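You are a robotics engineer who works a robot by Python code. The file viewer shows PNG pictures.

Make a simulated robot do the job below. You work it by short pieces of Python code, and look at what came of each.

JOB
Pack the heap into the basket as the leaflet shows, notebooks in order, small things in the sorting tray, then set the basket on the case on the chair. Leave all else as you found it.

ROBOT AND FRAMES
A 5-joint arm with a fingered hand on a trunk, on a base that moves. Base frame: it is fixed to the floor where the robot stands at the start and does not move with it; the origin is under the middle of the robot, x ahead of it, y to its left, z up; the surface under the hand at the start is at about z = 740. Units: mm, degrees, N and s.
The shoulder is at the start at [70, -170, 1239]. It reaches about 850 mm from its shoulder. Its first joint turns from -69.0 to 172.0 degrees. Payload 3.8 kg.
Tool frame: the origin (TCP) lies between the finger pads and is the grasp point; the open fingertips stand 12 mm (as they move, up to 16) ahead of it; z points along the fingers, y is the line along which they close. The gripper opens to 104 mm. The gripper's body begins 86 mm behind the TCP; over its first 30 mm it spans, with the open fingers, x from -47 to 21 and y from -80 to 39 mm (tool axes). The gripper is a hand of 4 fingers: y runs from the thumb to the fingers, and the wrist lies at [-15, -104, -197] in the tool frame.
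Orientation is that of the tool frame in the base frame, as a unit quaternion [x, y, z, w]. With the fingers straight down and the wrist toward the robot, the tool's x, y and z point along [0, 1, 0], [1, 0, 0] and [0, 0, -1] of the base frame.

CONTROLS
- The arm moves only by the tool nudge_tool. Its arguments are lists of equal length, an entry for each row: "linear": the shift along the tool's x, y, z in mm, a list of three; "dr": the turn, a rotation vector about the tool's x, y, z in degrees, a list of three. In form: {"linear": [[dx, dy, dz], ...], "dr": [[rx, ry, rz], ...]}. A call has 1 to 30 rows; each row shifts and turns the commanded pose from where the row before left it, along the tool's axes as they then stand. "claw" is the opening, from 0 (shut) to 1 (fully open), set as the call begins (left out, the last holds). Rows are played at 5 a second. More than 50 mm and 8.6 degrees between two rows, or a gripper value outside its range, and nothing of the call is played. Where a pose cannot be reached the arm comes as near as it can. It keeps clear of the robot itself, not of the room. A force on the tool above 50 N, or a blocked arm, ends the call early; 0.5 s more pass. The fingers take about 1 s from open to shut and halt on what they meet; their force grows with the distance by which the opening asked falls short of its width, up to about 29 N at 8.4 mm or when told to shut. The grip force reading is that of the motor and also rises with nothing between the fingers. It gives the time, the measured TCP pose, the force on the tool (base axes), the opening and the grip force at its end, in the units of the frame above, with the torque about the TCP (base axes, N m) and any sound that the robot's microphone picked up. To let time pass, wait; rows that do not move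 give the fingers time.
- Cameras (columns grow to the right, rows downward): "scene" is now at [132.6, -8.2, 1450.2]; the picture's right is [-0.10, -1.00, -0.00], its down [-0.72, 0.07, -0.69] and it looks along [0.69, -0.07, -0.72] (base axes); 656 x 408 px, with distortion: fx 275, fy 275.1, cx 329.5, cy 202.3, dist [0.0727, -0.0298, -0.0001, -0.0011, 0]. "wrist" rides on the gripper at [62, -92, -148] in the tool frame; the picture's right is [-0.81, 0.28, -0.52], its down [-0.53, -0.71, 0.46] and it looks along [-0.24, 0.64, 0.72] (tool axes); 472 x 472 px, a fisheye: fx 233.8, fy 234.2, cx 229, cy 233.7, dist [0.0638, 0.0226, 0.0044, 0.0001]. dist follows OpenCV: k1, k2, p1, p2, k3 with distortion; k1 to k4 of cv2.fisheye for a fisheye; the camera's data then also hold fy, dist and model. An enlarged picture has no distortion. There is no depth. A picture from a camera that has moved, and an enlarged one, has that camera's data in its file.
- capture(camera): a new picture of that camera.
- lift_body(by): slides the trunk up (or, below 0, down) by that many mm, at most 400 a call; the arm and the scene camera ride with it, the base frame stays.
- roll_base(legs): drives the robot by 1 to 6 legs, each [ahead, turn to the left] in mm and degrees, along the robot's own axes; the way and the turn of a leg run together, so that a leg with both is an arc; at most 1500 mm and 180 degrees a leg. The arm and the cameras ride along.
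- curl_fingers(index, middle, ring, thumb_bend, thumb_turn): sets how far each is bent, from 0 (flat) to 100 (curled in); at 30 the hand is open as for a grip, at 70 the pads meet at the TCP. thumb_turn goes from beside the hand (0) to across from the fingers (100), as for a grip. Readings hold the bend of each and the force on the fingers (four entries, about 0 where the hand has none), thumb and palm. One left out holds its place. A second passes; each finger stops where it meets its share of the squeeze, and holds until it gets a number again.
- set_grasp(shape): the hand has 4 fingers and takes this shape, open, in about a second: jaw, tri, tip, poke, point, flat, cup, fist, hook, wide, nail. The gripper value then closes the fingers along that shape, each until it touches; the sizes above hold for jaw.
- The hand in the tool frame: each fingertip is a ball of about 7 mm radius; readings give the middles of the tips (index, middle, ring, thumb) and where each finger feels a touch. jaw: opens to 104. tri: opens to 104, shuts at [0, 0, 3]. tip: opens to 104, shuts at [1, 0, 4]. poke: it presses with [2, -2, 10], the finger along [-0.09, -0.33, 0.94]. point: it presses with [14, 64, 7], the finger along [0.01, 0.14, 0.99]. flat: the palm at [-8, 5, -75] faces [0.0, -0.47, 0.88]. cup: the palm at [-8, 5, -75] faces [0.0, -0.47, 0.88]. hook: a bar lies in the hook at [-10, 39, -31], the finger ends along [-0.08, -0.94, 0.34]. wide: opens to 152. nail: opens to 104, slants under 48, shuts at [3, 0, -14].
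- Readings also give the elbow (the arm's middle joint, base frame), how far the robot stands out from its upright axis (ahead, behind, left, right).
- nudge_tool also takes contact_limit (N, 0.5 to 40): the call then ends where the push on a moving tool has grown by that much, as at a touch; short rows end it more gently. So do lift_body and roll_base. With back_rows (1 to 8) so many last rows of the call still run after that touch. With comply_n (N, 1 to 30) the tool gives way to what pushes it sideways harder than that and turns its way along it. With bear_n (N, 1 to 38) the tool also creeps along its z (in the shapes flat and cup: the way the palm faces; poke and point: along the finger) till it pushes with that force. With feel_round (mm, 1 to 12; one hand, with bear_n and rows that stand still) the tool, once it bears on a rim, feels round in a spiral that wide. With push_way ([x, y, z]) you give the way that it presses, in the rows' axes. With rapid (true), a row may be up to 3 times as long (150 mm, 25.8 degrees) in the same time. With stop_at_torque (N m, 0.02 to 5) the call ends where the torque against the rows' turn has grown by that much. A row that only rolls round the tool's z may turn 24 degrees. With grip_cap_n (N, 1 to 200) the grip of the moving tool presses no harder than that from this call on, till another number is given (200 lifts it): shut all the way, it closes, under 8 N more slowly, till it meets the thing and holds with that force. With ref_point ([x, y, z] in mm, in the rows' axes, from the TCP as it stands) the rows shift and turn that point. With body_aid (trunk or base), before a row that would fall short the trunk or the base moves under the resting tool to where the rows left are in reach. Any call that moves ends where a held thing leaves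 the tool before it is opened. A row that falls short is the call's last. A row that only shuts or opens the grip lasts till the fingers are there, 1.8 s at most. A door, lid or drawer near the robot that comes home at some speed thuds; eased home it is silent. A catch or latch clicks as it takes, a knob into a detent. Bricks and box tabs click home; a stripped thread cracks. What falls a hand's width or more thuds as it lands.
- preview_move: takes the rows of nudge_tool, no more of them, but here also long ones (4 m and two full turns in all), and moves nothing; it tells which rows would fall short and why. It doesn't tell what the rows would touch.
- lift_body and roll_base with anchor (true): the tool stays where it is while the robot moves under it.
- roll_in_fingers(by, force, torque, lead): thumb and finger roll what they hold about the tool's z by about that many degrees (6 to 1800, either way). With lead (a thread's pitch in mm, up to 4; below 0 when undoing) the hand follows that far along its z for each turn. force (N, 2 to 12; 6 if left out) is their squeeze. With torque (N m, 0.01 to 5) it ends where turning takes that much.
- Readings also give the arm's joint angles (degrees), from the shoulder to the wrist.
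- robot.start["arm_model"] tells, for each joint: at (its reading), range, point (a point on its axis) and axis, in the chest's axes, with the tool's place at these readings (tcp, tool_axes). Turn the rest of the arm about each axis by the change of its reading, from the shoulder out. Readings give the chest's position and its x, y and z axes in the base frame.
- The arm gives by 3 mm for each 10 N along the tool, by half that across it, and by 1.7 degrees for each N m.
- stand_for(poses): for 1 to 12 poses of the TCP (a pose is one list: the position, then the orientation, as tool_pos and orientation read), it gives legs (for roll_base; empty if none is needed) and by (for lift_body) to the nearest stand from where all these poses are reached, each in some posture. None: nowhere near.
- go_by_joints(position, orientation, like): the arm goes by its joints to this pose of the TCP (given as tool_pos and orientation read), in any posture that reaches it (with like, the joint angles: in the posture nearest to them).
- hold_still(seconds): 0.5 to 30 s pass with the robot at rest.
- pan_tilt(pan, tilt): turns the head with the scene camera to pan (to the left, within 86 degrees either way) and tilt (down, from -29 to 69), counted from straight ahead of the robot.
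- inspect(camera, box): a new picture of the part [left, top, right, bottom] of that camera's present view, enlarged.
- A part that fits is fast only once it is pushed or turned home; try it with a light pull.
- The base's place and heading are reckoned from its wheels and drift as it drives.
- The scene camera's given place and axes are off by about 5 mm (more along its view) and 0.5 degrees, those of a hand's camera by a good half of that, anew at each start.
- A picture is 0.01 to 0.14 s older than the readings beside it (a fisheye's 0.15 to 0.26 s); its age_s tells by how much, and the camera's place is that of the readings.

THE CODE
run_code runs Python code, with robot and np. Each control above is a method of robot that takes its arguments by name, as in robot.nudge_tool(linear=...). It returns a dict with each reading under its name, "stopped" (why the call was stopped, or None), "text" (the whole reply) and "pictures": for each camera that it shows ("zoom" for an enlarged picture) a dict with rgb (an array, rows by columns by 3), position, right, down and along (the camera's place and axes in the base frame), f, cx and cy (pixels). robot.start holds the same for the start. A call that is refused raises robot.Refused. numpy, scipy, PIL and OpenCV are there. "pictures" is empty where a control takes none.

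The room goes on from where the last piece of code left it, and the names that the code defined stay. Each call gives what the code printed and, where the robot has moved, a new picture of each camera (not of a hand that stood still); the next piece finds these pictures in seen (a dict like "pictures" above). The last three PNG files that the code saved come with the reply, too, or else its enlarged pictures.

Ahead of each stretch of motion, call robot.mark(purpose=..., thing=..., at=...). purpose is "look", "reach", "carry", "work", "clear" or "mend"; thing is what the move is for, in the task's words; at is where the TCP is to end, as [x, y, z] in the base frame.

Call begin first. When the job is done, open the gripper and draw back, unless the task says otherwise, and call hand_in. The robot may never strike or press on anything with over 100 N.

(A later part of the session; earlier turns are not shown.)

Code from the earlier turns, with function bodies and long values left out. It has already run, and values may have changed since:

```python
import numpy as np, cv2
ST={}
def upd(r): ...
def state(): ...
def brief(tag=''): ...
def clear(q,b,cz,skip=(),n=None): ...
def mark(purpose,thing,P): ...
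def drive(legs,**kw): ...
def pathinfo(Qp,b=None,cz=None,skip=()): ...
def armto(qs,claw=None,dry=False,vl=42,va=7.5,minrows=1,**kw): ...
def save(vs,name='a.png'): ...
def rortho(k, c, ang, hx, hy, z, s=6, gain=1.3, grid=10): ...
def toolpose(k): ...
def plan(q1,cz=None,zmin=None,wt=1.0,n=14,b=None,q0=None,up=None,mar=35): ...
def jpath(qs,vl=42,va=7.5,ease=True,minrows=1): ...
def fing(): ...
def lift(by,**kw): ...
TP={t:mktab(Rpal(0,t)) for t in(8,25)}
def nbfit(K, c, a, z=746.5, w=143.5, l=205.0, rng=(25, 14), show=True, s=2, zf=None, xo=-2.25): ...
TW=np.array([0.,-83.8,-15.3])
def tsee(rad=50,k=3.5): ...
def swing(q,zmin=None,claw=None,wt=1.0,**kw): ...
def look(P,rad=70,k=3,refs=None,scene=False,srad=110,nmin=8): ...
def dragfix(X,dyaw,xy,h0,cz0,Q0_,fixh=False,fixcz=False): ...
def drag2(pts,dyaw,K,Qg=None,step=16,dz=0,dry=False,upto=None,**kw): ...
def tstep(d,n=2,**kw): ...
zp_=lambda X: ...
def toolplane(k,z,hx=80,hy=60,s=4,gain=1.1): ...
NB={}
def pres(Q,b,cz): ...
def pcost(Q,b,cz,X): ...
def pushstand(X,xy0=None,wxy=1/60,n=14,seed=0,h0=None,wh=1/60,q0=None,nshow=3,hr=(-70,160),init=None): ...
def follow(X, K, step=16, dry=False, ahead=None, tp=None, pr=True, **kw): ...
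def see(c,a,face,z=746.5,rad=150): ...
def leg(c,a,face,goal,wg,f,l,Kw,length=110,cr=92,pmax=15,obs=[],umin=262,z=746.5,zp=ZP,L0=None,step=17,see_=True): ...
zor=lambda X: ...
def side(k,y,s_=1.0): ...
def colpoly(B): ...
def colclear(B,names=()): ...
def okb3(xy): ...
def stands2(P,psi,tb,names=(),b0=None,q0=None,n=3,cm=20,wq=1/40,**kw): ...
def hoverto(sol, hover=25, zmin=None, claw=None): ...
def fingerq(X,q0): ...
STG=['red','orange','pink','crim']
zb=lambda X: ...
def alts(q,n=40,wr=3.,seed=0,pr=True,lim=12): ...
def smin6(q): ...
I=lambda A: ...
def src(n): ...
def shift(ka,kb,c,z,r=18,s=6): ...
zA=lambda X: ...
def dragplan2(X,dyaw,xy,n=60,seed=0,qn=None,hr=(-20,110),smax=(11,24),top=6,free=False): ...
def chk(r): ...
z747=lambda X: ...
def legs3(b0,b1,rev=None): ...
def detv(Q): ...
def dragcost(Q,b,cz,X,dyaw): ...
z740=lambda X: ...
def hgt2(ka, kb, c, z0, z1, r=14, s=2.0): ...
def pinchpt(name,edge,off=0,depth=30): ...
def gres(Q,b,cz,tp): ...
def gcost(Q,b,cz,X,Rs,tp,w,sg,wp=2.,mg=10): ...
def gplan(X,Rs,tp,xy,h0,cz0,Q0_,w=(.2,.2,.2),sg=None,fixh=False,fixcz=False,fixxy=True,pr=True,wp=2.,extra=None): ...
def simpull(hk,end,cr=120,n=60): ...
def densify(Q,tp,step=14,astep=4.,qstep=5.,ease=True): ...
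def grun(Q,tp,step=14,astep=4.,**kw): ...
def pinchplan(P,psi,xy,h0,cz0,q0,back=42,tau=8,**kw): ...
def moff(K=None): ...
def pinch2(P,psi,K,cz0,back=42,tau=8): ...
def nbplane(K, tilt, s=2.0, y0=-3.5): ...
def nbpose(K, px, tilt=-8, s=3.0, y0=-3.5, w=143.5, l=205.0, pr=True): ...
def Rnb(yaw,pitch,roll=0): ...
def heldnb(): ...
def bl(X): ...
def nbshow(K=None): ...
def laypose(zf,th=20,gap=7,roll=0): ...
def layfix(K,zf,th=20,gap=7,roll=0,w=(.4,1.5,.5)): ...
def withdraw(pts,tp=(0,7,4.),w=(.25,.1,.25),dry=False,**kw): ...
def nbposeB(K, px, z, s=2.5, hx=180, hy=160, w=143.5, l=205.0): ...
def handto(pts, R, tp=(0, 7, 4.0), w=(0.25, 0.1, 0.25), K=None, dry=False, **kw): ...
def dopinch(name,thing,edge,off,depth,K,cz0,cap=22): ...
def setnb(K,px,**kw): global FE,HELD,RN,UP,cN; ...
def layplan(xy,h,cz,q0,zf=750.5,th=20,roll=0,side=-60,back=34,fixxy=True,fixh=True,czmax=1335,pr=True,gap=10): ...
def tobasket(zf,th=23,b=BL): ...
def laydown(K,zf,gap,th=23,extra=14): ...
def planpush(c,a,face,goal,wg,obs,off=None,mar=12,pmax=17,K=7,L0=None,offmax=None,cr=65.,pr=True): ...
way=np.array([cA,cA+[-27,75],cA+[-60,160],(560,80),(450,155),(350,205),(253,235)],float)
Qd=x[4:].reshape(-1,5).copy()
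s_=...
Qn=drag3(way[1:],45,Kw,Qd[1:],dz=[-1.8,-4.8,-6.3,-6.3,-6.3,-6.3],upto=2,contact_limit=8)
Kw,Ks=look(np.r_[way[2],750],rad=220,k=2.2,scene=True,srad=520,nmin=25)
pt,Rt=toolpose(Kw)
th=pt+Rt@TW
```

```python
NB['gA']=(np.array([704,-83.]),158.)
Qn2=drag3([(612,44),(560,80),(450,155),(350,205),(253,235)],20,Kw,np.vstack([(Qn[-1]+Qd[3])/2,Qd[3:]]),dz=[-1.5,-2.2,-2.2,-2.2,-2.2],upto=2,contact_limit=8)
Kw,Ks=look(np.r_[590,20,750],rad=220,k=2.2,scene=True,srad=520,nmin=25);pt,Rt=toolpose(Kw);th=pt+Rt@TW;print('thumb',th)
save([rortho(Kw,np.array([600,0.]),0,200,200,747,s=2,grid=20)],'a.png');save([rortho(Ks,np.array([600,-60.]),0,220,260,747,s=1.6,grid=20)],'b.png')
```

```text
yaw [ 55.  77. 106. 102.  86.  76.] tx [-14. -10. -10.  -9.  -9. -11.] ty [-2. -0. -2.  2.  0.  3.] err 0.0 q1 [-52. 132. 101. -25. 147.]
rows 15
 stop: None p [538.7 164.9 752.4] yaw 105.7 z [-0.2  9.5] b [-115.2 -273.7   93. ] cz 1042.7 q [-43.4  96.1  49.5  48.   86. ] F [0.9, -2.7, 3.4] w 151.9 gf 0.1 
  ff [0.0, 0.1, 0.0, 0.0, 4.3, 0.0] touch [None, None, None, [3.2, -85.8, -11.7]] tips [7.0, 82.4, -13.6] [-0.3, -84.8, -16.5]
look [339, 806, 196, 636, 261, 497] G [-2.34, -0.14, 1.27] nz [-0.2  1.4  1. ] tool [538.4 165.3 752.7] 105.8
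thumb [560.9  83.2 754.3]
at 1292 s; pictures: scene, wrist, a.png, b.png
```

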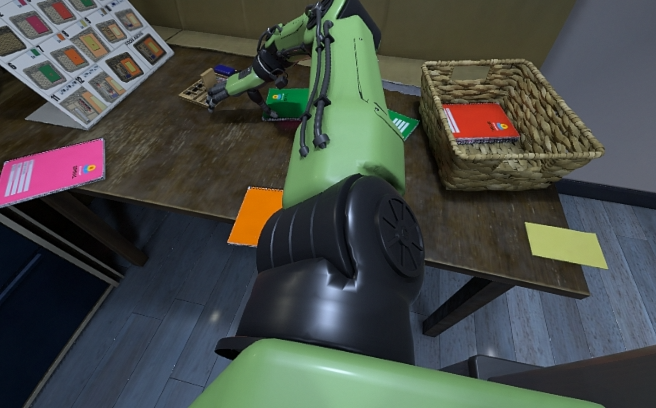

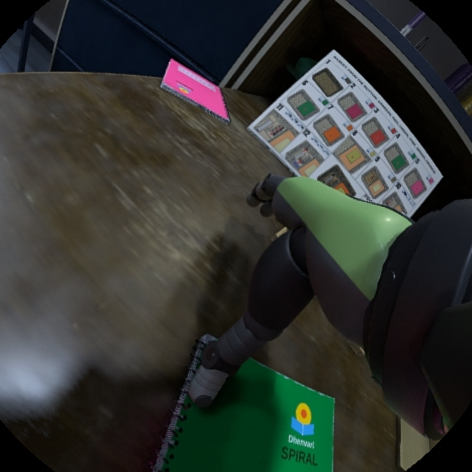

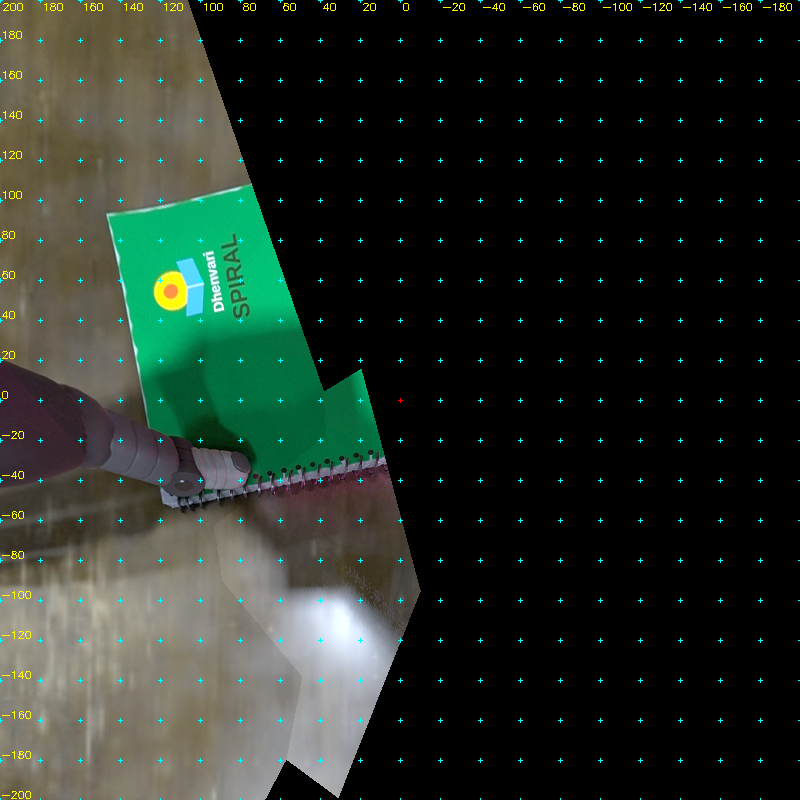

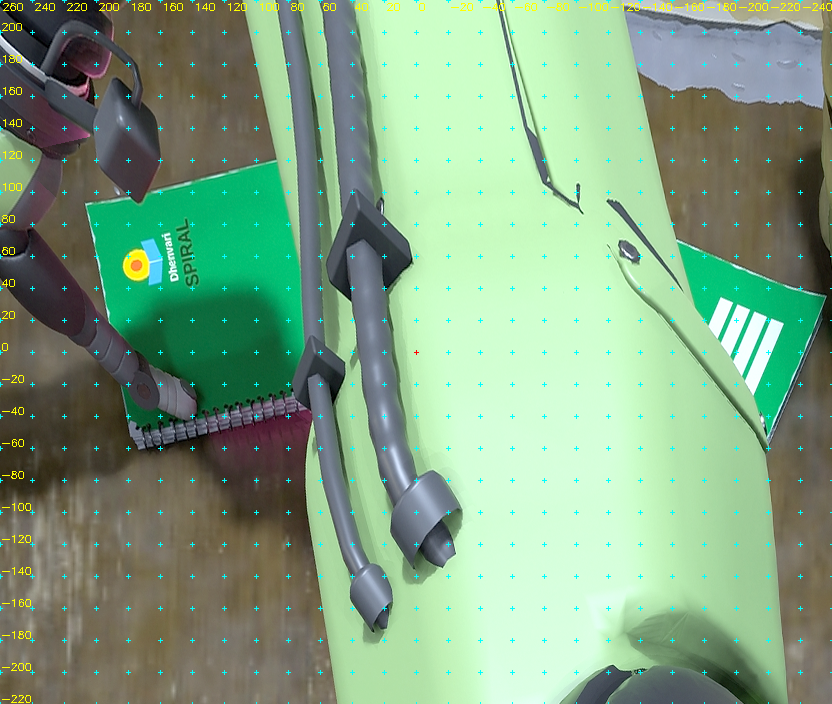

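```python
NB['gA']=(np.array([639.6,31.6]),191.)
pts=[(450,149),(345,210),(240,272)]
Qn3=drag3(pts,-25,Kw,Qd[4:],dz=0,dry=True);print(detv(Qn3),[clear(q,state()['b'],state()['cz'],skip=('desk',)) for q in Qn3])
Qn3=drag3(pts,-25,Kw,Qd[4:],dz=0,contact_limit=8)
Kw,Ks=look(np.r_[300,240,750],rad=220,k=2.2,scene=True,srad=520,nmin=25);pt,Rt=toolpose(Kw);th=pt+Rt@TW;print('thumb',th)
save([rortho(Kw,np.array([320,230.]),0,200,200,747,s=2,grid=20)],'a.png');save([rortho(Ks,np.array([420,100.]),0,300,480,747,s=1.2,grid=40)],'b.png')
```

```text
yaw [106. 108.  86.  80.] tx [ -9.  -8.  -8. -10.] ty [-2.  3.  0. -0.] err 0.1 q1 [-57. 142.  94. -20. 152.]
rows 25
[-20.4 -22.4 -19.  -13.1] [(108, 'fin', 12), (155, 'fin', 8), (204, 'leaf', 12), (187, 'leaf', 12)]
yaw [106. 108.  86.  80.] tx [ -9.  -8.  -8. -10.] ty [-2.  3.  0. -0.] err 0.1 q1 [-57. 142.  94. -20. 152.]
rows 25
 stop: None p [256.1 353.  754.9] yaw 79.4 z [ 2.1 10. ] b [-115.  -271.5   93. ] cz 1042.5 q [-56.4 141.5  94.5 -21.  151.7] F [-0.6, 0.3, 0.4] w 151.9 gf 0.0 
  ff [0.1, 0.0, 0.1, 0.1, 0.0, 0.1] touch None tips [7.0, 82.4, -13.6] [0.4, -84.2, -15.6]
look [140, 205, 17, 85, 88, 94] G [-2.56, -0.17, 1.29] nz [-1.   0.9  0.1] tool [255.2 356.1 755.2] 79.6
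thumb [239.7 272.3 754.9]
at 1307 s; pictures: scene, wrist, a.png, b.png
```

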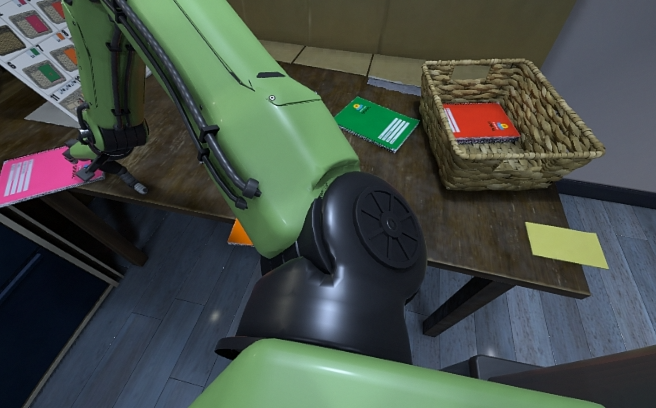

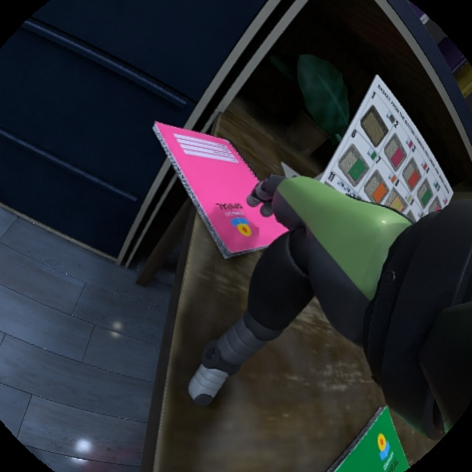

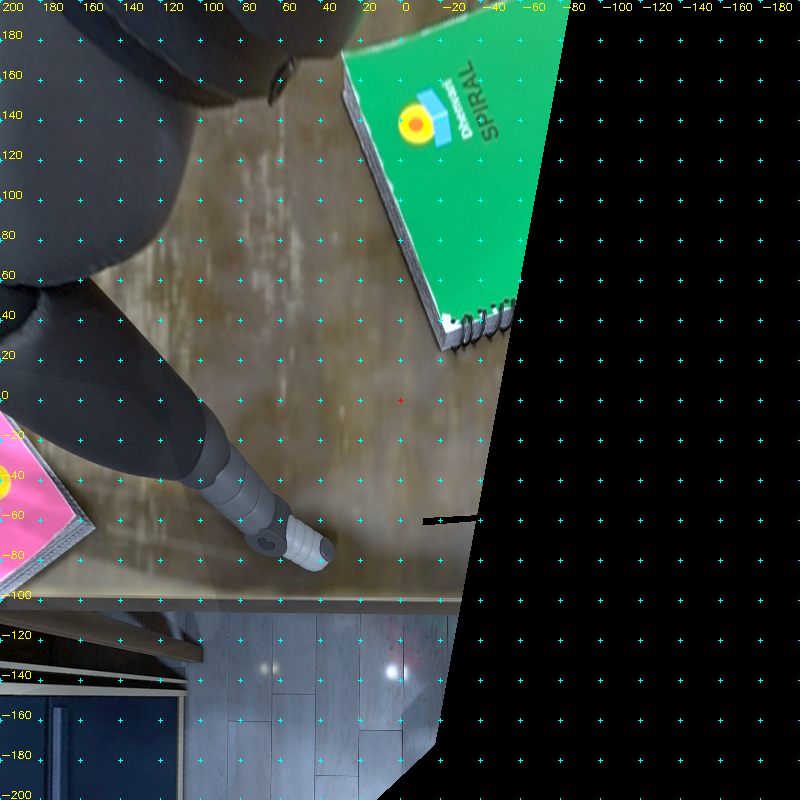

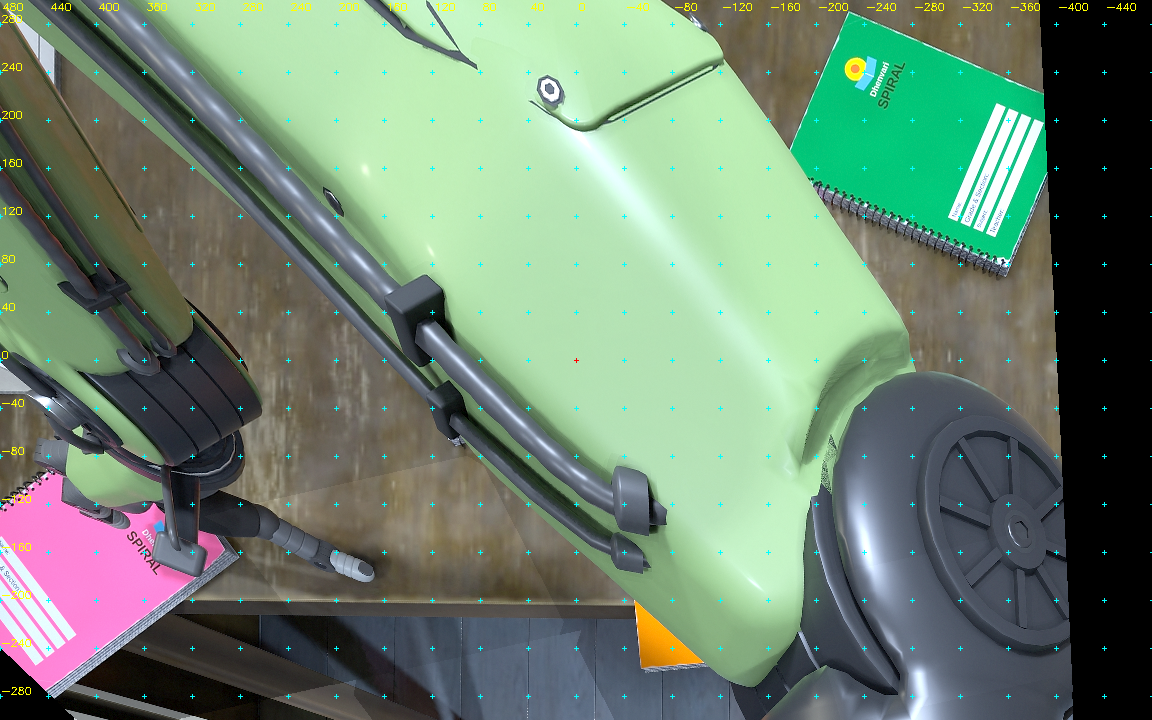

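```python
NB['gA']=(np.array([457.6,135.7]),200.)
s=state();X=np.array([[457.6,135.7,751],[390,166,751],[320,197,751],[250,228,751.]])
h,cz,Qe=dragfix(X,-15,s['b'][:2],s['b'][2],s['cz'],[Qd[4],Qd[6]],fixh=True,fixcz=True);print(detv(Qe))
mark('mend','green notebook',X[0])
chk(lift(32));chk(armto(np.array([Qe[2],Qe[1],Qe[0]])));brief()
Kw,Ks=look(np.r_[NB['gA'][0],750],rad=200,k=2.2,scene=True,srad=520,nmin=25);pt,Rt=toolpose(Kw);th=pt+Rt@TW;print('thumb',th)
c,a=nbfit(Kw,*NB['gA'],rng=(15,10))
```

```text
c4.6 h93.0 cz1043 q0 [-43. 102.  66.  38.  99.] q1 [-53. 135. 101. -19. 137.] yaw [104. 113.  93.  89.] tx [-8. -9. -8. -6.] ty [ 7.  3.  0. -3.] err 0.0
[-22.7 -22.2 -18.7 -14.9]
rows 11 z 780..788 tilt max 11 clear (37, 'desk', 11)
 stop: None p [436.5 218.2 782.4] yaw 104.2 z [-9.2  6.2] b [-116.3 -272.8   93. ] cz 1076.1 q [-42.9 101.6  66.   38.2  98.5] F [-0.1, 0.7, 0.1] w 151.9 gf 0.0 
look [238, 645, 96, 472, 152, 385] G [-2.63, -0.19, 1.29] nz [-0.4  0.2 -0.7] tool [436.3 216.1 782.7] 104.2
thumb [459.1 134.1 785.5]
nbfit [457.4 137. ] 201.3 score 0.38
at 1311 s; pictures: scene, wrist, a.png
```

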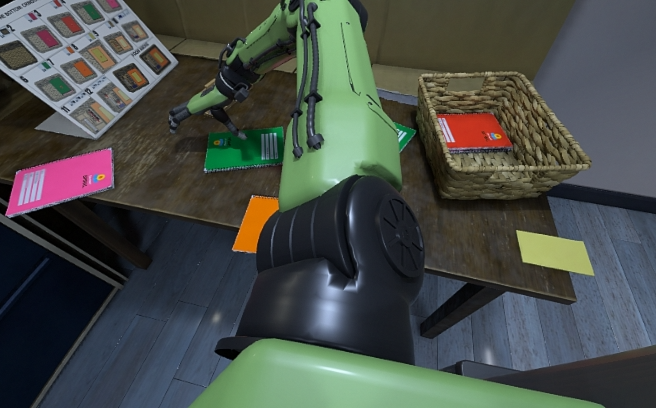

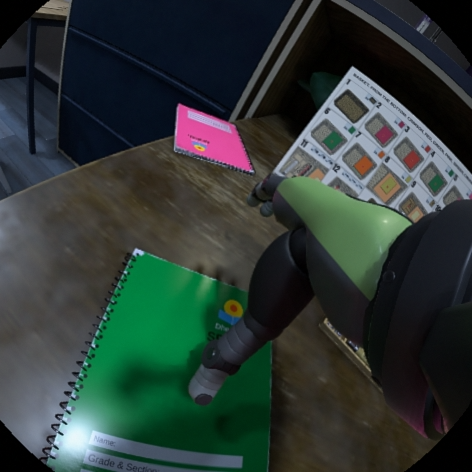

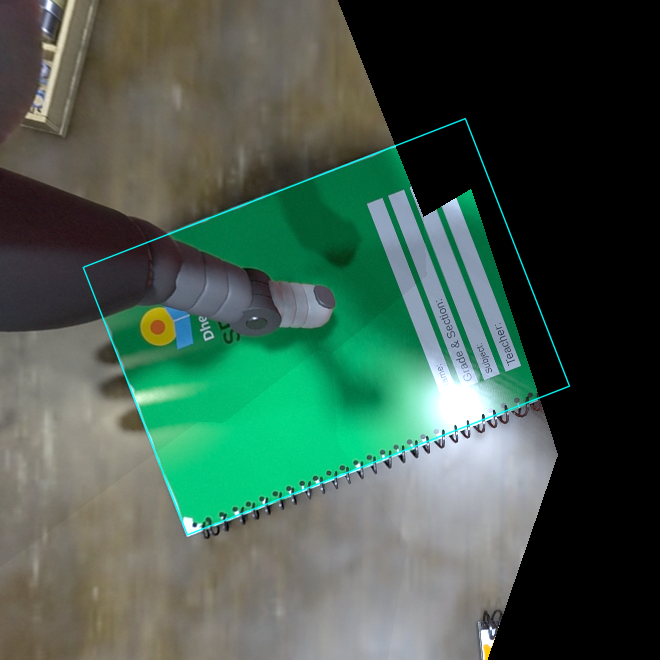

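```python
NB['gA']=(c,a)
mark('work','green notebook',[252,225,751])
chk(lift(-22));lift(-16,contact_limit=3);brief();fing()
lift(-3.5);brief();fing()
Kw,th=tsee(rad=60,k=2.2);print(th)
Qn=drag3([(390,165),(320,195),(252,225)],-15,Kw,Qe[1:],dz=-.7,upto=2,contact_limit=8)
Kw,Ks=look(np.r_[320,195,750],rad=200,k=2.2,scene=True,srad=520,nmin=25);pt,Rt=toolpose(Kw);th=pt+Rt@TW;print('thumb',th)
c,a=nbfit(Kw,th[:2]+[5,0],NB['gA'][1],rng=(25,14))
```

```text
stop: the force on the tool changed by as much as was asked; the commanded pose is now the measured one p [436.8 217.4 750.7] yaw 104.1 z [-9.3  5.9] b [-114.4 -273.5   93. ] cz 1041.9 q [-43.  102.2  65.5  38.7  99. ] F [0.0, -0.4, 1.8] w 151.8 gf 0.1 
  ff [0.0, 0.0, 0.1, 0.1, 2.1, 0.0] touch [None, None, None, [-0.9, -84.5, -8.4]] tips [7.0, 82.4, -13.6] [-0.4, -83.4, -15.2]
 stop: None p [437.3 216.7 749.4] yaw 104.3 z [-9.   5.3] b [-116.8 -273.3   93. ] cz 1039.2 q [-43.6 102.7  65.3  38.8  99.4] F [0.7, -0.3, 7.1] w 151.9 gf 0.1 
  ff [0.0, 0.0, 0.0, 0.1, 6.9, 0.0] touch [None, None, None, [-0.2, -84.8, -9.0]] tips [7.0, 82.4, -13.6] [0.6, -84.0, -15.5]
look [25, 0, 0] G [-2.57, -0.15, 1.28] nz [0.6 0.1 0.9] tool [436.5 217.7 749.4] 104.2
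[459.3 135.7 753.5]
yaw [104. 115.  97.  89.] tx [-7. -9. -8. -7.] ty [ 7.  4.  0. -3.] err 0.0 q1 [-51. 134. 101. -18. 135.]
rows 13
 stop: None p [310.4 278.7 750.9] yaw 96.6 z [-1.6  8.7] b [-116.3 -273.3   93. ] cz 1039.3 q [-43.  114.7  95.6  -2.2 112.5] F [2.2, 0.2, 4.6] w 151.9 gf 0.1 
  ff [0.0, 0.0, 0.0, 0.1, 5.5, 0.1] touch [None, None, None, [2.3, -83.7, -10.5]] tips [7.0, 82.4, -13.6] [-0.1, -82.8, -16.1]
look [24, 274, 24, 136, 27, 174] G [-2.56, -0.18, 1.29] nz [0.5 0.1 0.3] tool [310.9 278.8 750.3] 96.9
thumb [321.3 194.2 753. ]
nbfit [315.9 223. ] 217.1 score 0.02
at 1320 s; pictures: scene, wrist, a.png
```

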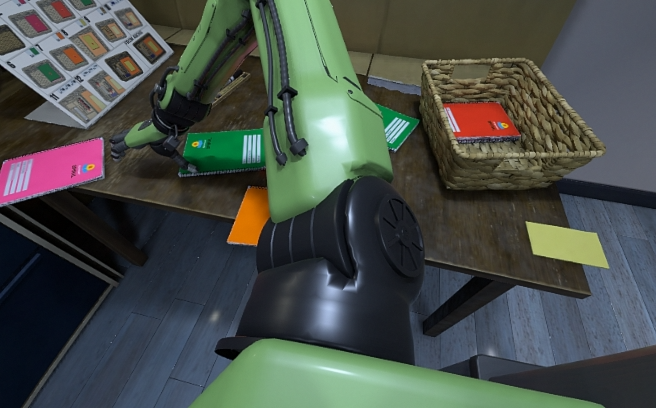

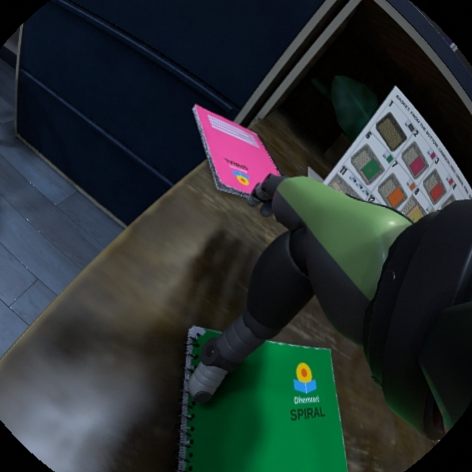

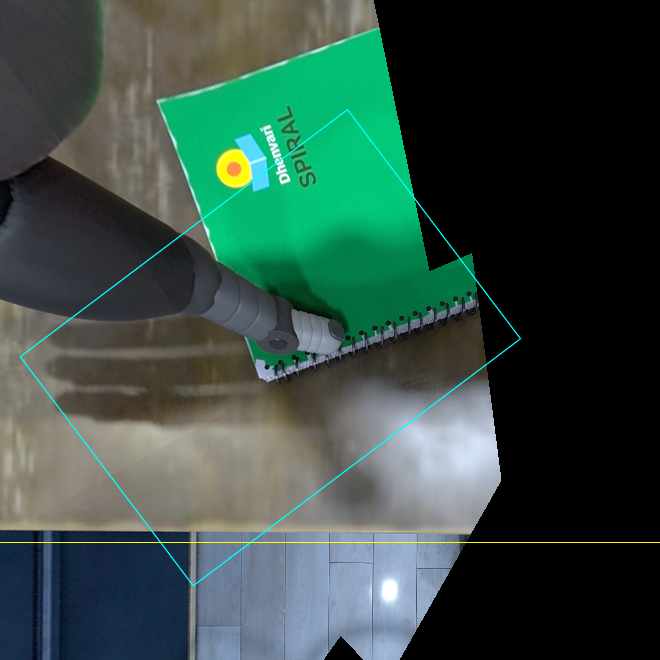

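```python
NB['gA']=(np.array([406.6,158.]),200.3)
s=state()
for pts in ([(270,215),(218,237),(166,258)],[(272,228),(222,262),(172,298)]):
    Qt=drag3(pts,-10,Kw,np.array([Qe[3]]*3),dz=0,dry=True);print(np.round(Qt),detv(Qt))
NB0=NB['gA']
for cc,aa in (((250,222),200),((250,250),190)):
    NB['gA']=(np.array(cc,float),aa);P,psi=pinchpt('gA','sp',12,24);print(P,psi)
    for h in (120,130,140): pinchplan(P,psi,s['b'][:2],h,1290,[-10,38,82,-97,-58.],fixh=True)
    stands2(P,psi,TP[8],STG)
NB['gA']=NB0
```

```text
yaw [97. 85. 78. 84.] tx [ -9.  -9. -11.  -8.] ty [1. 0. 3. 1.] err 0.1 q1 [-56. 151. 102. -24. 159.]
rows 13
[[-43. 115.  96.  -2. 112.]
 [-48. 127. 102. -19. 132.]
 [-52. 138. 105. -27. 150.]
 [-56. 151. 102. -24. 159.]] [-18.8 -15.9 -12.9 -10.1]
yaw [97. 83. 73. 84.] tx [ -9.  -9. -11.  -9.] ty [ 1. -0.  6. -1.] err 0.1 q1 [-60. 155.  93. -21. 161.]
rows 15
[[-43. 115.  96.  -2. 112.]
 [-50. 130.  99. -19. 137.]
 [-55. 140.  99. -25. 158.]
 [-60. 155.  93. -21. 161.]] [-18.8 -15.7 -12.9  -9.3]
[198.9 216.2 743.2] 20
c4.7 b [-116.3 -273.4  120. ] cz1130 q0 [ -19.   42.  124. -107.  -70.] q1 [ -15.   44.  114. -110.  -72.] err 0.1 rot0 [-6. -7.  5.] rot1 [-0. -0.  0.] max [6. 7. 5.] det 12..14 s4/26
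c0.3 b [-116.3 -273.4  130. ] cz1232 q0 [-23.  38. 102. -98. -60.] q1 [-25.  42.  97. -93. -58.] err 0.0 rot0 [-4.  1. -0.] rot1 [ 0. -0.  0.] max [4. 1. 0.] det 18..20 s5/24
c0.2 b [-116.3 -273.4  140. ] cz1312 q0 [-27.  35.  84. -83. -51.] q1 [-28.  38.  79. -78. -50.] err 0.0 rot0 [-2.  1. -1.] rot1 [ 0. -0.  0.] max [2. 1. 1.] det 21..22 s8/23
   c6.7 b [-117 -265  128] q [-26  42 102 -96 -60] cz1215 mg19 s4/21 cl157 col121
   c7.8 b [-113 -275  141] q [-28  38  78 -77 -49] cz1315 mg38 s8/21 cl183 col111
   c8.4 b [-177 -179  122] q [-40  48 114 -94 -52] cz1198 mg21 s5/20 cl168 col185
[198.7 253.1 743.2] 10
c14.8 b [-116.3 -273.4  120. ] cz1120 q0 [  -9.   41.  116. -108.  -69.] q1 [  -3.   42.  103. -114.  -74.] err 0.2 rot0 [ -6. -11.   8.] rot1 [-1. -0.  0.] max [ 6. 11.  8.] det 12..13 s5/29
c0.2 b [-116.3 -273.4  130. ] cz1252 q0 [ -9.  36.  84. -97. -61.] q1 [-11.  39.  80. -92. -60.] err 0.0 rot0 [-3.  1. -0.] rot1 [ 0. -0.  0.] max [3. 1. 0.] det 19..21 s6/24
c0.1 b [-116.3 -273.4  140. ] cz1348 q0 [ -9.  33.  57. -77. -53.] q1 [-10.  35.  52. -71. -53.] err 0.0 rot0 [-2.  1. -0.] rot1 [ 0. -0.  0.] max [2. 1. 0.] det 21..22 s9/20
   c6.9 b [-114 -268  127] q [ -10   40   90 -101  -63] cz1209 mg14 s4/23 cl148 col119
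   c8.5 b [-115 -272  140] q [-10  35  54 -72 -53] cz1345 mg43 s9/18 cl188 col113
   c9.0 b [-122 -148  131] q [-33  38 102 -97 -46] cz1250 mg18 s7/22 cl174 col96
at 1320 s; pictures: none, as the robot has not moved
```

```python
mark('work','green notebook',[168,257,752])
Qn=drag3([(270,215),(218,237),(168,257)],-10,Kw,np.array([Qe[3]]*3),dz=[-1.2,-1.8,-1.8],contact_limit=8)
Kw,Ks=look(np.r_[240,225,750],rad=200,k=2.2,scene=True,srad=520,nmin=25);pt,Rt=toolpose(Kw);th=pt+Rt@TW;print('thumb',th)
save([rortho(Kw,np.array([260,225.]),0,170,170,747,s=2,grid=20)],'a.png')
```

```text
yaw [97. 85. 78. 84.] tx [ -9.  -9. -11.  -8.] ty [ 1. -0.  3.  0.] err 0.1 q1 [-56. 151. 102. -24. 158.]
rows 13
Traceback (most recent call last):
  File "code466", line 2, in <module>
    Qn=drag3([(270,215),(218,237),(168,257)],-10,Kw,np.array([Qe[3]]*3),dz=[-1.2,-1.8,-1.8],contact_limit=8)
  File "code225", line 9, in runQ
    t=robot.preview_move(linear=lin[:30],dr=dr[:30])['text'];assert t.startswith('every row'),t
                                                                    ~~~~~~~~~~~~^^^^^^^^^^^^^
AssertionError: would fall short: row 12, 13 (row 12: joint 2 at its end (1 is at the shoulder); short by 14.0 mm and 1.0 degrees; no clear posture reaches the last pose from here; it does with the base 300.0 mm ahead and 0.0 to the left and the trunk moved by 300.0; it does with the tool turned by [-7.0, -13.0, -2.0] degrees about the base axes; with body_aid the robot looks for a place from which the rows are in reach)
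fingertips at the last pose, as now bent (base frame): [[314.0, 333.0, 772.0], [331.0, 326.0, 771.0], [347.0, 319.0, 775.0], [248.0, 184.0, 750.0]]
at 1320 s; pictures: scene, wrist
```

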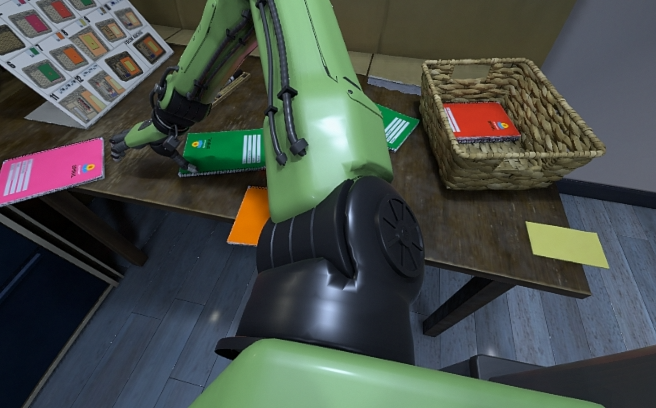

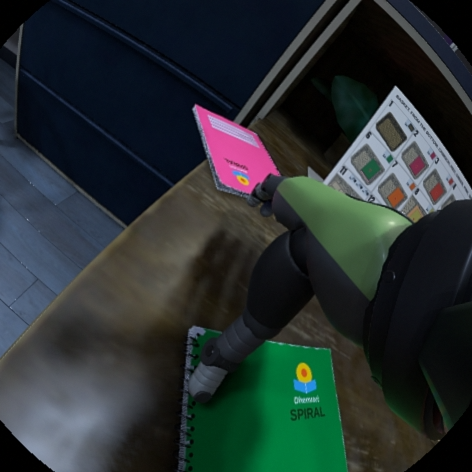

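```python
Qn=drag3([(270,215),(214,236)],-15,Kw,np.array([Qe[3]]*2),dz=[-1.2,-1.8],contact_limit=8)
chk(ST['r'])
Kw,th=tsee(rad=100,k=2.2);print(th)
save([rortho(Kw,np.array([280,215.]),0,170,170,747,s=2,grid=20)],'a.png')
```

```text
yaw [97. 85. 81.] tx [ -9.  -9. -10.] ty [ 1. -0.  1.] err 0.0 q1 [-53. 139. 104. -26. 149.]
rows 10
 stop: stopped in row 7: the force on the tool changed by as much as was asked; the commanded pose now lies on the row's line, as far along as the tool got p [270.2 306.9 746.9] yaw 84.8 z [0.5 6.9] b [-115.4 -274.8   93. ] cz 1039.7 q [-51.1 130.9  99.3 -16.5 137.1] F [1.0, -3.5, 14.8] w 151.9 gf 0.0 
  ff [0.0, 0.0, 0.0, 0.0, 15.2, 0.0] touch [None, None, None, [3.9, -86.7, -13.1]] tips [7.0, 82.4, -13.6] [2.0, -84.9, -16.9]
Traceback (most recent call last):
  File "code467", line 2, in <module>
    chk(ST['r'])
    ~~~^^^^^^^^^
  File "code364", line 2, in chk
    assert not r.get('stopped'),r['stopped']
           ^^^^^^^^^^^^^^^^^^^^
AssertionError: stopped in row 7: the force on the tool changed by as much as was asked; the commanded pose now lies on the row's line, as far along as the tool got
at 1323 s; pictures: scene, wrist
```

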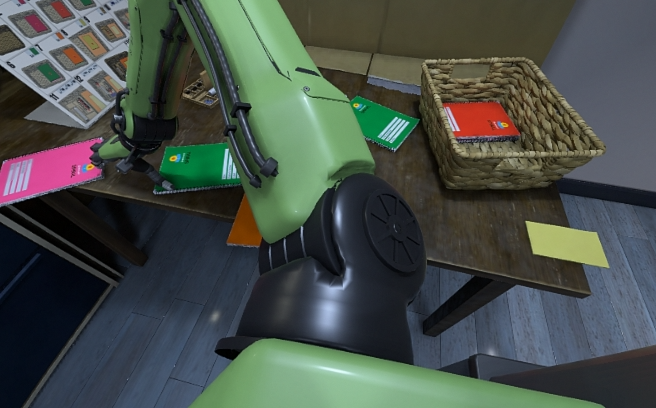

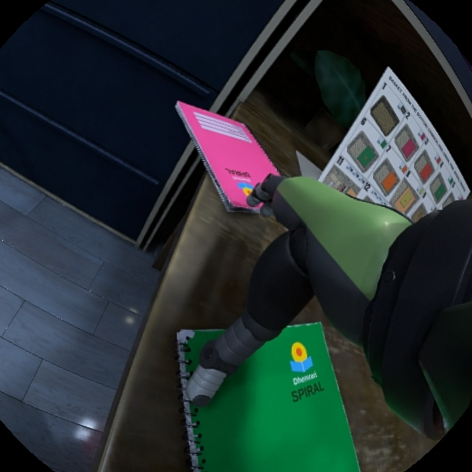

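```python
lift(2.5);brief();fing()
Kw,th=tsee(rad=130,k=2.2);print(th,[np.round(toolpose(Kw)[0]+toolpose(Kw)[1]@t).tolist() for t in ST['r']['fingertips']])
save([rortho(Kw,np.array([320,200.]),0,170,170,747,s=2,grid=20)],'a.png')
```

```text
stop: None p [267.9 305.6 746.8] yaw 84.6 z [0.7 7.8] b [-115.5 -274.3   93. ] cz 1039.6 q [-50.6 130.5 100.5 -18.3 136.7] F [1.8, -1.3, 12.8] w 151.9 gf 0.1 
  ff [0.0, 0.1, 0.0, 0.1, 13.5, 0.0] touch [None, None, None, [1.4, -86.0, -13.2]] tips [7.0, 82.4, -13.6] [0.5, -84.1, -17.6]
look [0, 0, 0] G [-2.56, -0.18, 1.29] nz [0. 0. 0.] tool [269.5 305.7 747.2] 84.6
[261.6 221.  750.9] [[270.0, 386.0, 772.0], [288.0, 384.0, 772.0], [305.0, 384.0, 775.0], [261.0, 220.0, 753.0]]
at 1324 s; pictures: scene, wrist, a.png
```

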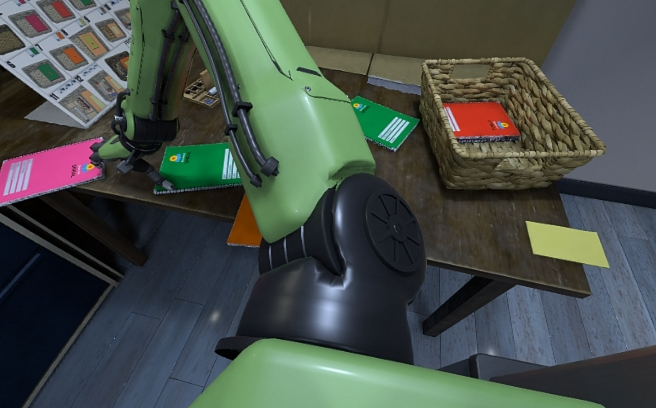

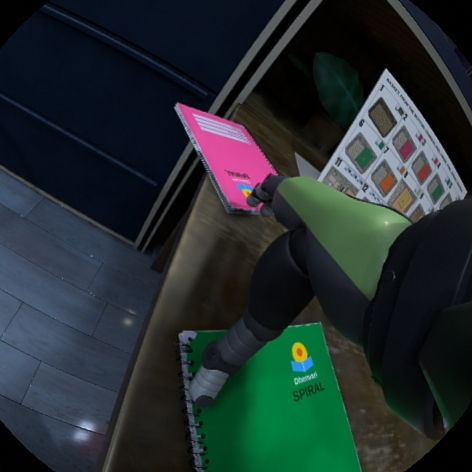

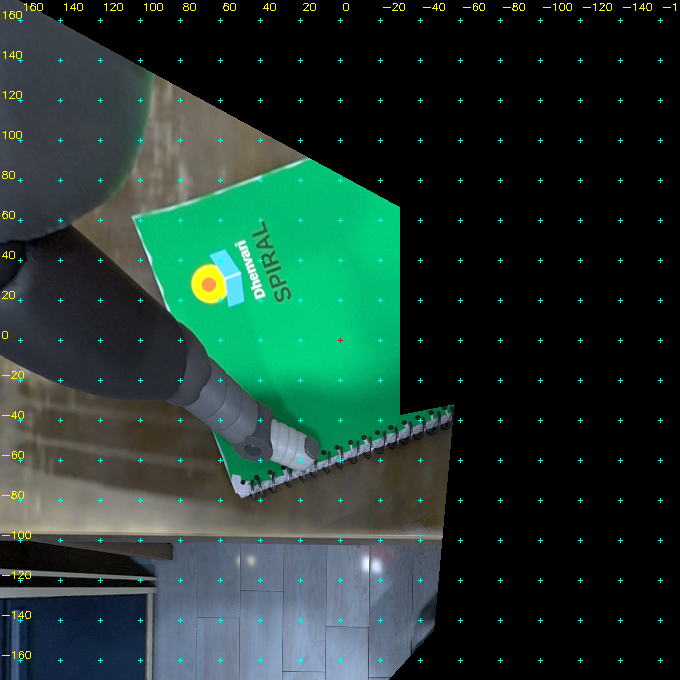

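```python
NB['gA']=(np.array([348.6,181.]),200.9)
lift(3.5);brief();fing()
f=ST['r']['force'][2]
if 2.5<f<10:
    r=drive([[0,9.8]],contact_limit=8);brief();fing()
    Kw,Ks=look(np.r_[240,235,750],rad=200,k=2.2,scene=True,srad=520,nmin=25);pt,Rt=toolpose(Kw);th=pt+Rt@TW;print('thumb',th)
    save([rortho(Kw,np.array([260,235.]),0,170,170,747,s=2,grid=20)],'a.png')
```

```text
stop: None p [269.2 303.3 754.7] yaw 84.3 z [0.8 8.9] b [-114.4 -272.7   93. ] cz 1043.8 q [-49.5 128.9 102.5 -20.7 135.3] F [0.5, 0.7, 0.2] w 151.9 gf 0.1 
  ff [0.0, 0.0, 0.0, 0.0, 0.7, 0.0] touch [None, None, None, [3.7, -84.1, -10.0]] tips [7.0, 82.4, -13.6] [0.8, -81.9, -15.4]
at 1325 s; pictures: scene, wrist
```

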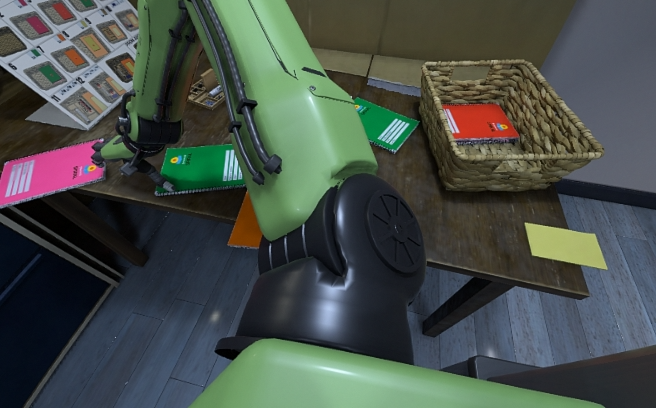

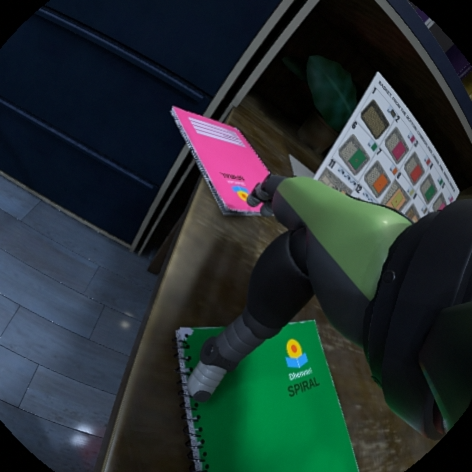

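```python
lift(-3.2);brief();fing()
f=ST['r']['force'][2]
if 2.5<f<11:
    r=drive([[0,9.8]],contact_limit=8);brief();fing()
    Kw,Ks=look(np.r_[240,235,750],rad=200,k=2.2,scene=True,srad=520,nmin=25);pt,Rt=toolpose(Kw);th=pt+Rt@TW;print('thumb',th)
    save([rortho(Kw,np.array([260,235.]),0,170,170,747,s=2,grid=20)],'a.png')
```

```text
stop: None p [270.  302.6 751. ] yaw 84.0 z [1.1 8.5] b [-114.5 -272.7   93. ] cz 1044.0 q [-50.2 129.5 102.2 -20.9 136. ] F [1.1, 0.8, 1.9] w 151.9 gf 0.1 
  ff [0.0, 0.1, 0.0, 0.0, 3.1, 0.0] touch [None, None, None, [1.8, -87.4, -12.3]] tips [7.0, 82.4, -13.6] [0.4, -85.0, -16.0]
at 1326 s; pictures: scene, wrist
```

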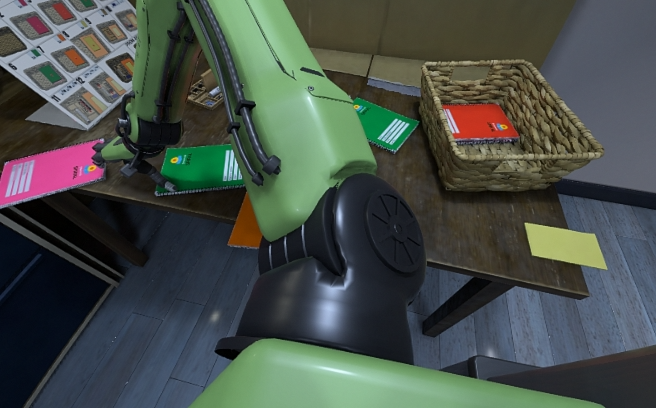

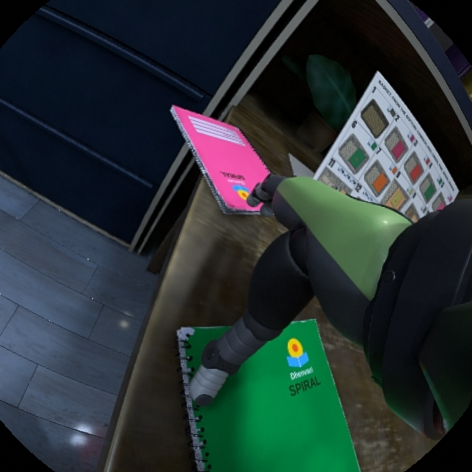

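```python
r=drive([[0,9.8]],contact_limit=8);brief();fing()
Kw,Ks=look(np.r_[240,235,750],rad=200,k=2.2,scene=True,srad=520,nmin=25);pt,Rt=toolpose(Kw);th=pt+Rt@TW;print('thumb',th)
save([rortho(Kw,np.array([260,235.]),0,170,170,747,s=2,grid=20)],'a.png')
```

```text
stop: None p [164.2 360.5 751.4] yaw 93.9 z [-0.3  8.7] b [-114.4 -272.6  103. ] cz 1043.9 q [-50.1 129.3 102.4 -21.1 135.8] F [-0.2, 0.2, 1.6] w 151.9 gf 0.0 
  ff [0.1, 0.0, 0.0, 0.0, 1.0, 0.0] touch [None, None, None, [0.4, -84.7, -10.0]] tips [7.0, 82.4, -13.6] [-0.3, -84.0, -15.9]
look [79, 257, 35, 141, 78, 109] G [-2.27, -0.58, 1.11] nz [0.1 0.3 0.2] tool [165.9 360.  751.2] 93.8
thumb [171.5 275.  753.4]
at 1328 s; pictures: scene, wrist, a.png
```

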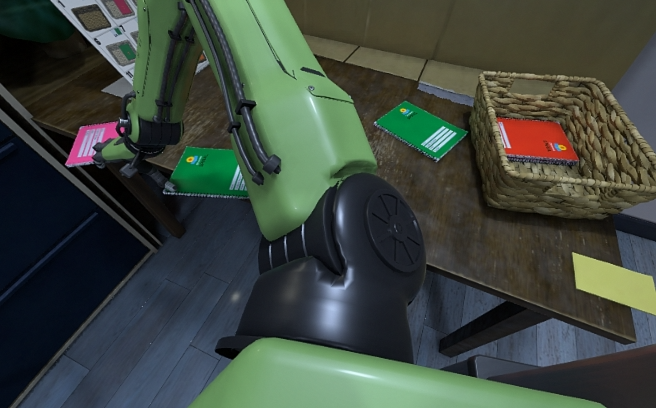

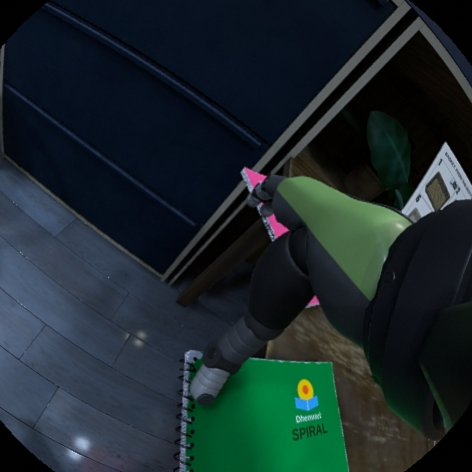

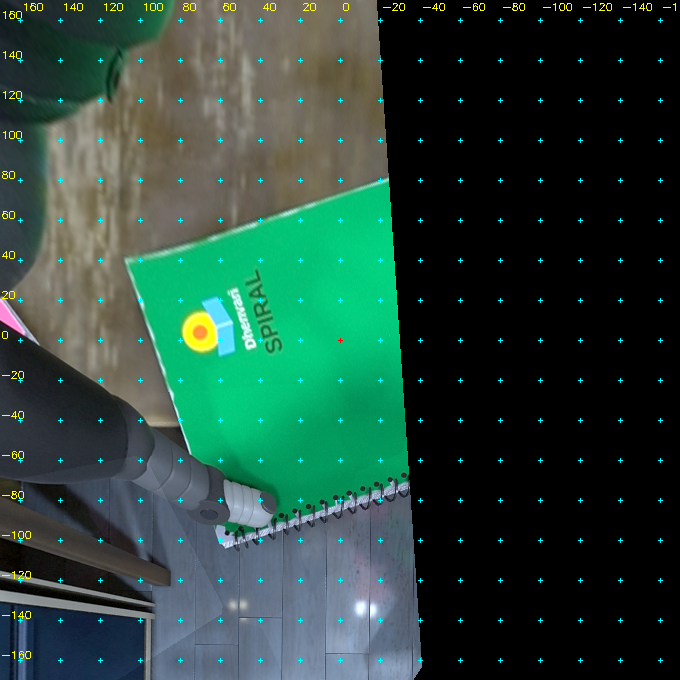

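```python
chk(drive([[0,.9]],contact_limit=8));brief();fing()
mark('reach','green notebook',[200,222,743])
chk(lift(120));brief()
Kw,Ks=look(np.r_[250,225,750],rad=200,k=2.2,scene=True,srad=520,nmin=25)
c,a=nbfit(Kw,np.array([252,225.]),197,rng=(15,7));NB['gA']=(c,a)
P,psi=pinchpt('gA','sp',12,24);print(P,psi);s=state()
for h in (128,132,136,140): g=pinchplan(P,psi,s['b'][:2],h,1290,[-20,38,92,-92,-58.],fixh=True)
```

```text
stop: None p [156.1 363.2 750. ] yaw 94.8 z [-0.4  8.7] b [-115.3 -272.5  103.7] cz 1043.9 q [-50.2 129.3 102.2 -20.8 135.8] F [0.1, -0.6, 0.6] w 151.9 gf 0.0 
  ff [0.1, 0.0, 0.0, 0.1, 0.8, 0.0] touch [None, None, None, [3.4, -85.7, -11.0]] tips [7.0, 82.4, -13.6] [0.4, -85.1, -16.8]
 stop: None p [156.2 363.1 869.9] yaw 94.6 z [-0.3  8.8] b [-115.4 -272.8  103.7] cz 1163.2 q [-50.2 129.3 102.4 -21.2 135.8] F [-0.1, 0.2, 0.0] w 151.9 gf 0.0 
look [179, 224, 180, 187, 171, 129] G [-2.82, -0.42, 1.11] nz [0.  0.3 0.5] tool [156.3 363.9 870.9] 94.6
nbfit [253.8 222. ] 199.6 score 0.39
[202.7 216.6 743.2] 19.603197040552914
c0.3 b [-115.9 -272.6  128. ] cz1218 q0 [ -22.   39.  104. -100.  -62.] q1 [-24.  42. 100. -95. -60.] err 0.0 rot0 [-4.  1. -0.] rot1 [ 0. -0.  0.] max [4. 1. 0.] det 17..19 s4/24
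c0.2 b [-115.9 -272.6  132. ] cz1253 q0 [-24.  38.  97. -94. -58.] q1 [-26.  41.  93. -89. -56.] err 0.0 rot0 [-3.  1. -0.] rot1 [ 0. -0.  0.] max [3. 1. 0.] det 19..21 s5/23
c0.2 b [-115.9 -272.6  136. ] cz1286 q0 [-26.  36.  90. -88. -54.] q1 [-28.  39.  85. -83. -53.] err 0.0 rot0 [-3.  1. -0.] rot1 [ 0. -0.  0.] max [3. 1. 0.] det 20..22 s7/23
c0.2 b [-115.9 -272.6  140. ] cz1315 q0 [-27.  35.  83. -82. -50.] q1 [-28.  38.  78. -77. -50.] err 0.0 rot0 [-2.  1. -1.] rot1 [ 0. -0.  0.] max [2. 1. 1.] det 21..22 s8/23
at 1331 s; pictures: scene, wrist, a.png
```

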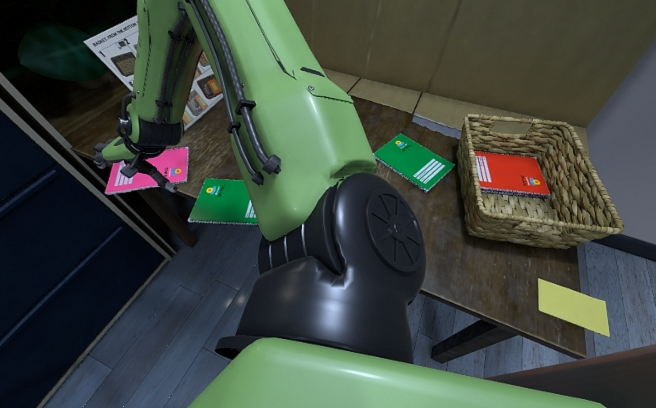

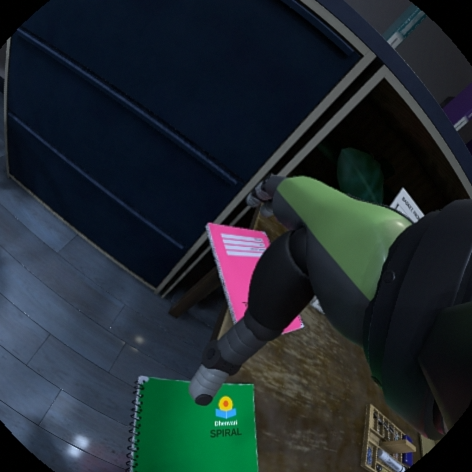

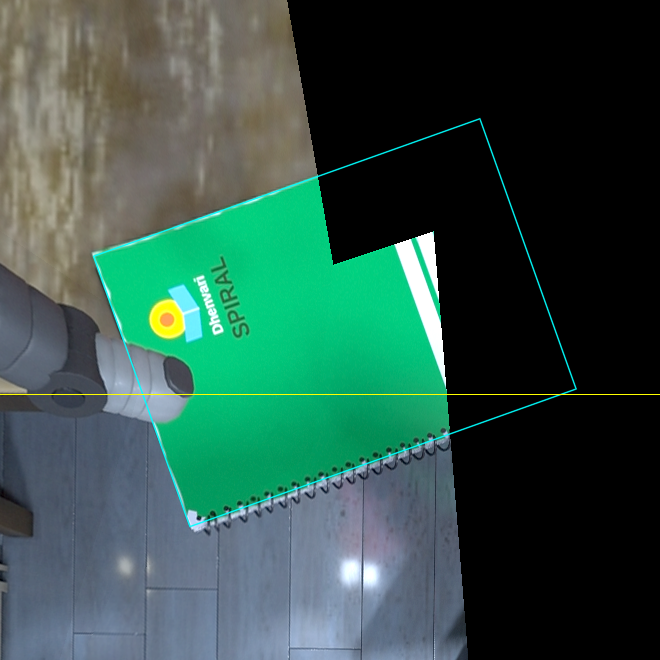

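```python
g=pinchplan(P,psi,s['b'][:2],133,1260,[-24,38,97,-94,-58.],fixh=True)
chk(lift(1440-state()['cz']));upd(robot.set_grasp(shape='tri'));HELD=[]
W=plan(g['Q'][0],zmin=900,wt=0);pathinfo(jpath(np.vstack([state()['q'],W])));print(np.round(detv(W)))
chk(swing(g['Q'][0],zmin=900,wt=0,claw=.45));brief();print('dq',state()['q']-g['Q'][0])
```

```text
c0.2 b [-115.9 -272.6  133. ] cz1262 q0 [-25.  37.  95. -92. -57.] q1 [-27.  41.  91. -87. -55.] err 0.0 rot0 [-3.  1. -0.] rot1 [ 0. -0.  0.] max [3. 1. 0.] det 19..21 s6/23
rows 23 z 924..1148 tilt max 79 clear (123, 'desk', 12)
[-16. -15. -15. -14. -14. -12. -11. -10.  -8.  -6.  -4.  -2.   0.   3.
   5.   7.   9.  11.  13.  14.  16.  17.  19.  19.]
rows 23 z 924..1148 tilt max 79 clear (123, 'desk', 12)
 stop: None p [359.2   5.2 923.7] yaw 173.2 z [ 55.3 -10.2] b [-117.2 -272.4  103.7] cz 1442.1 q [-24.8  37.5  95.9 -92.6 -56.7] F [-0.4, 0.0, 1.1] w 45.7 gf 0.1 
dq [-0.2  0.2  0.4 -0.3 -0.1]
at 1341 s; pictures: scene, wrist
```

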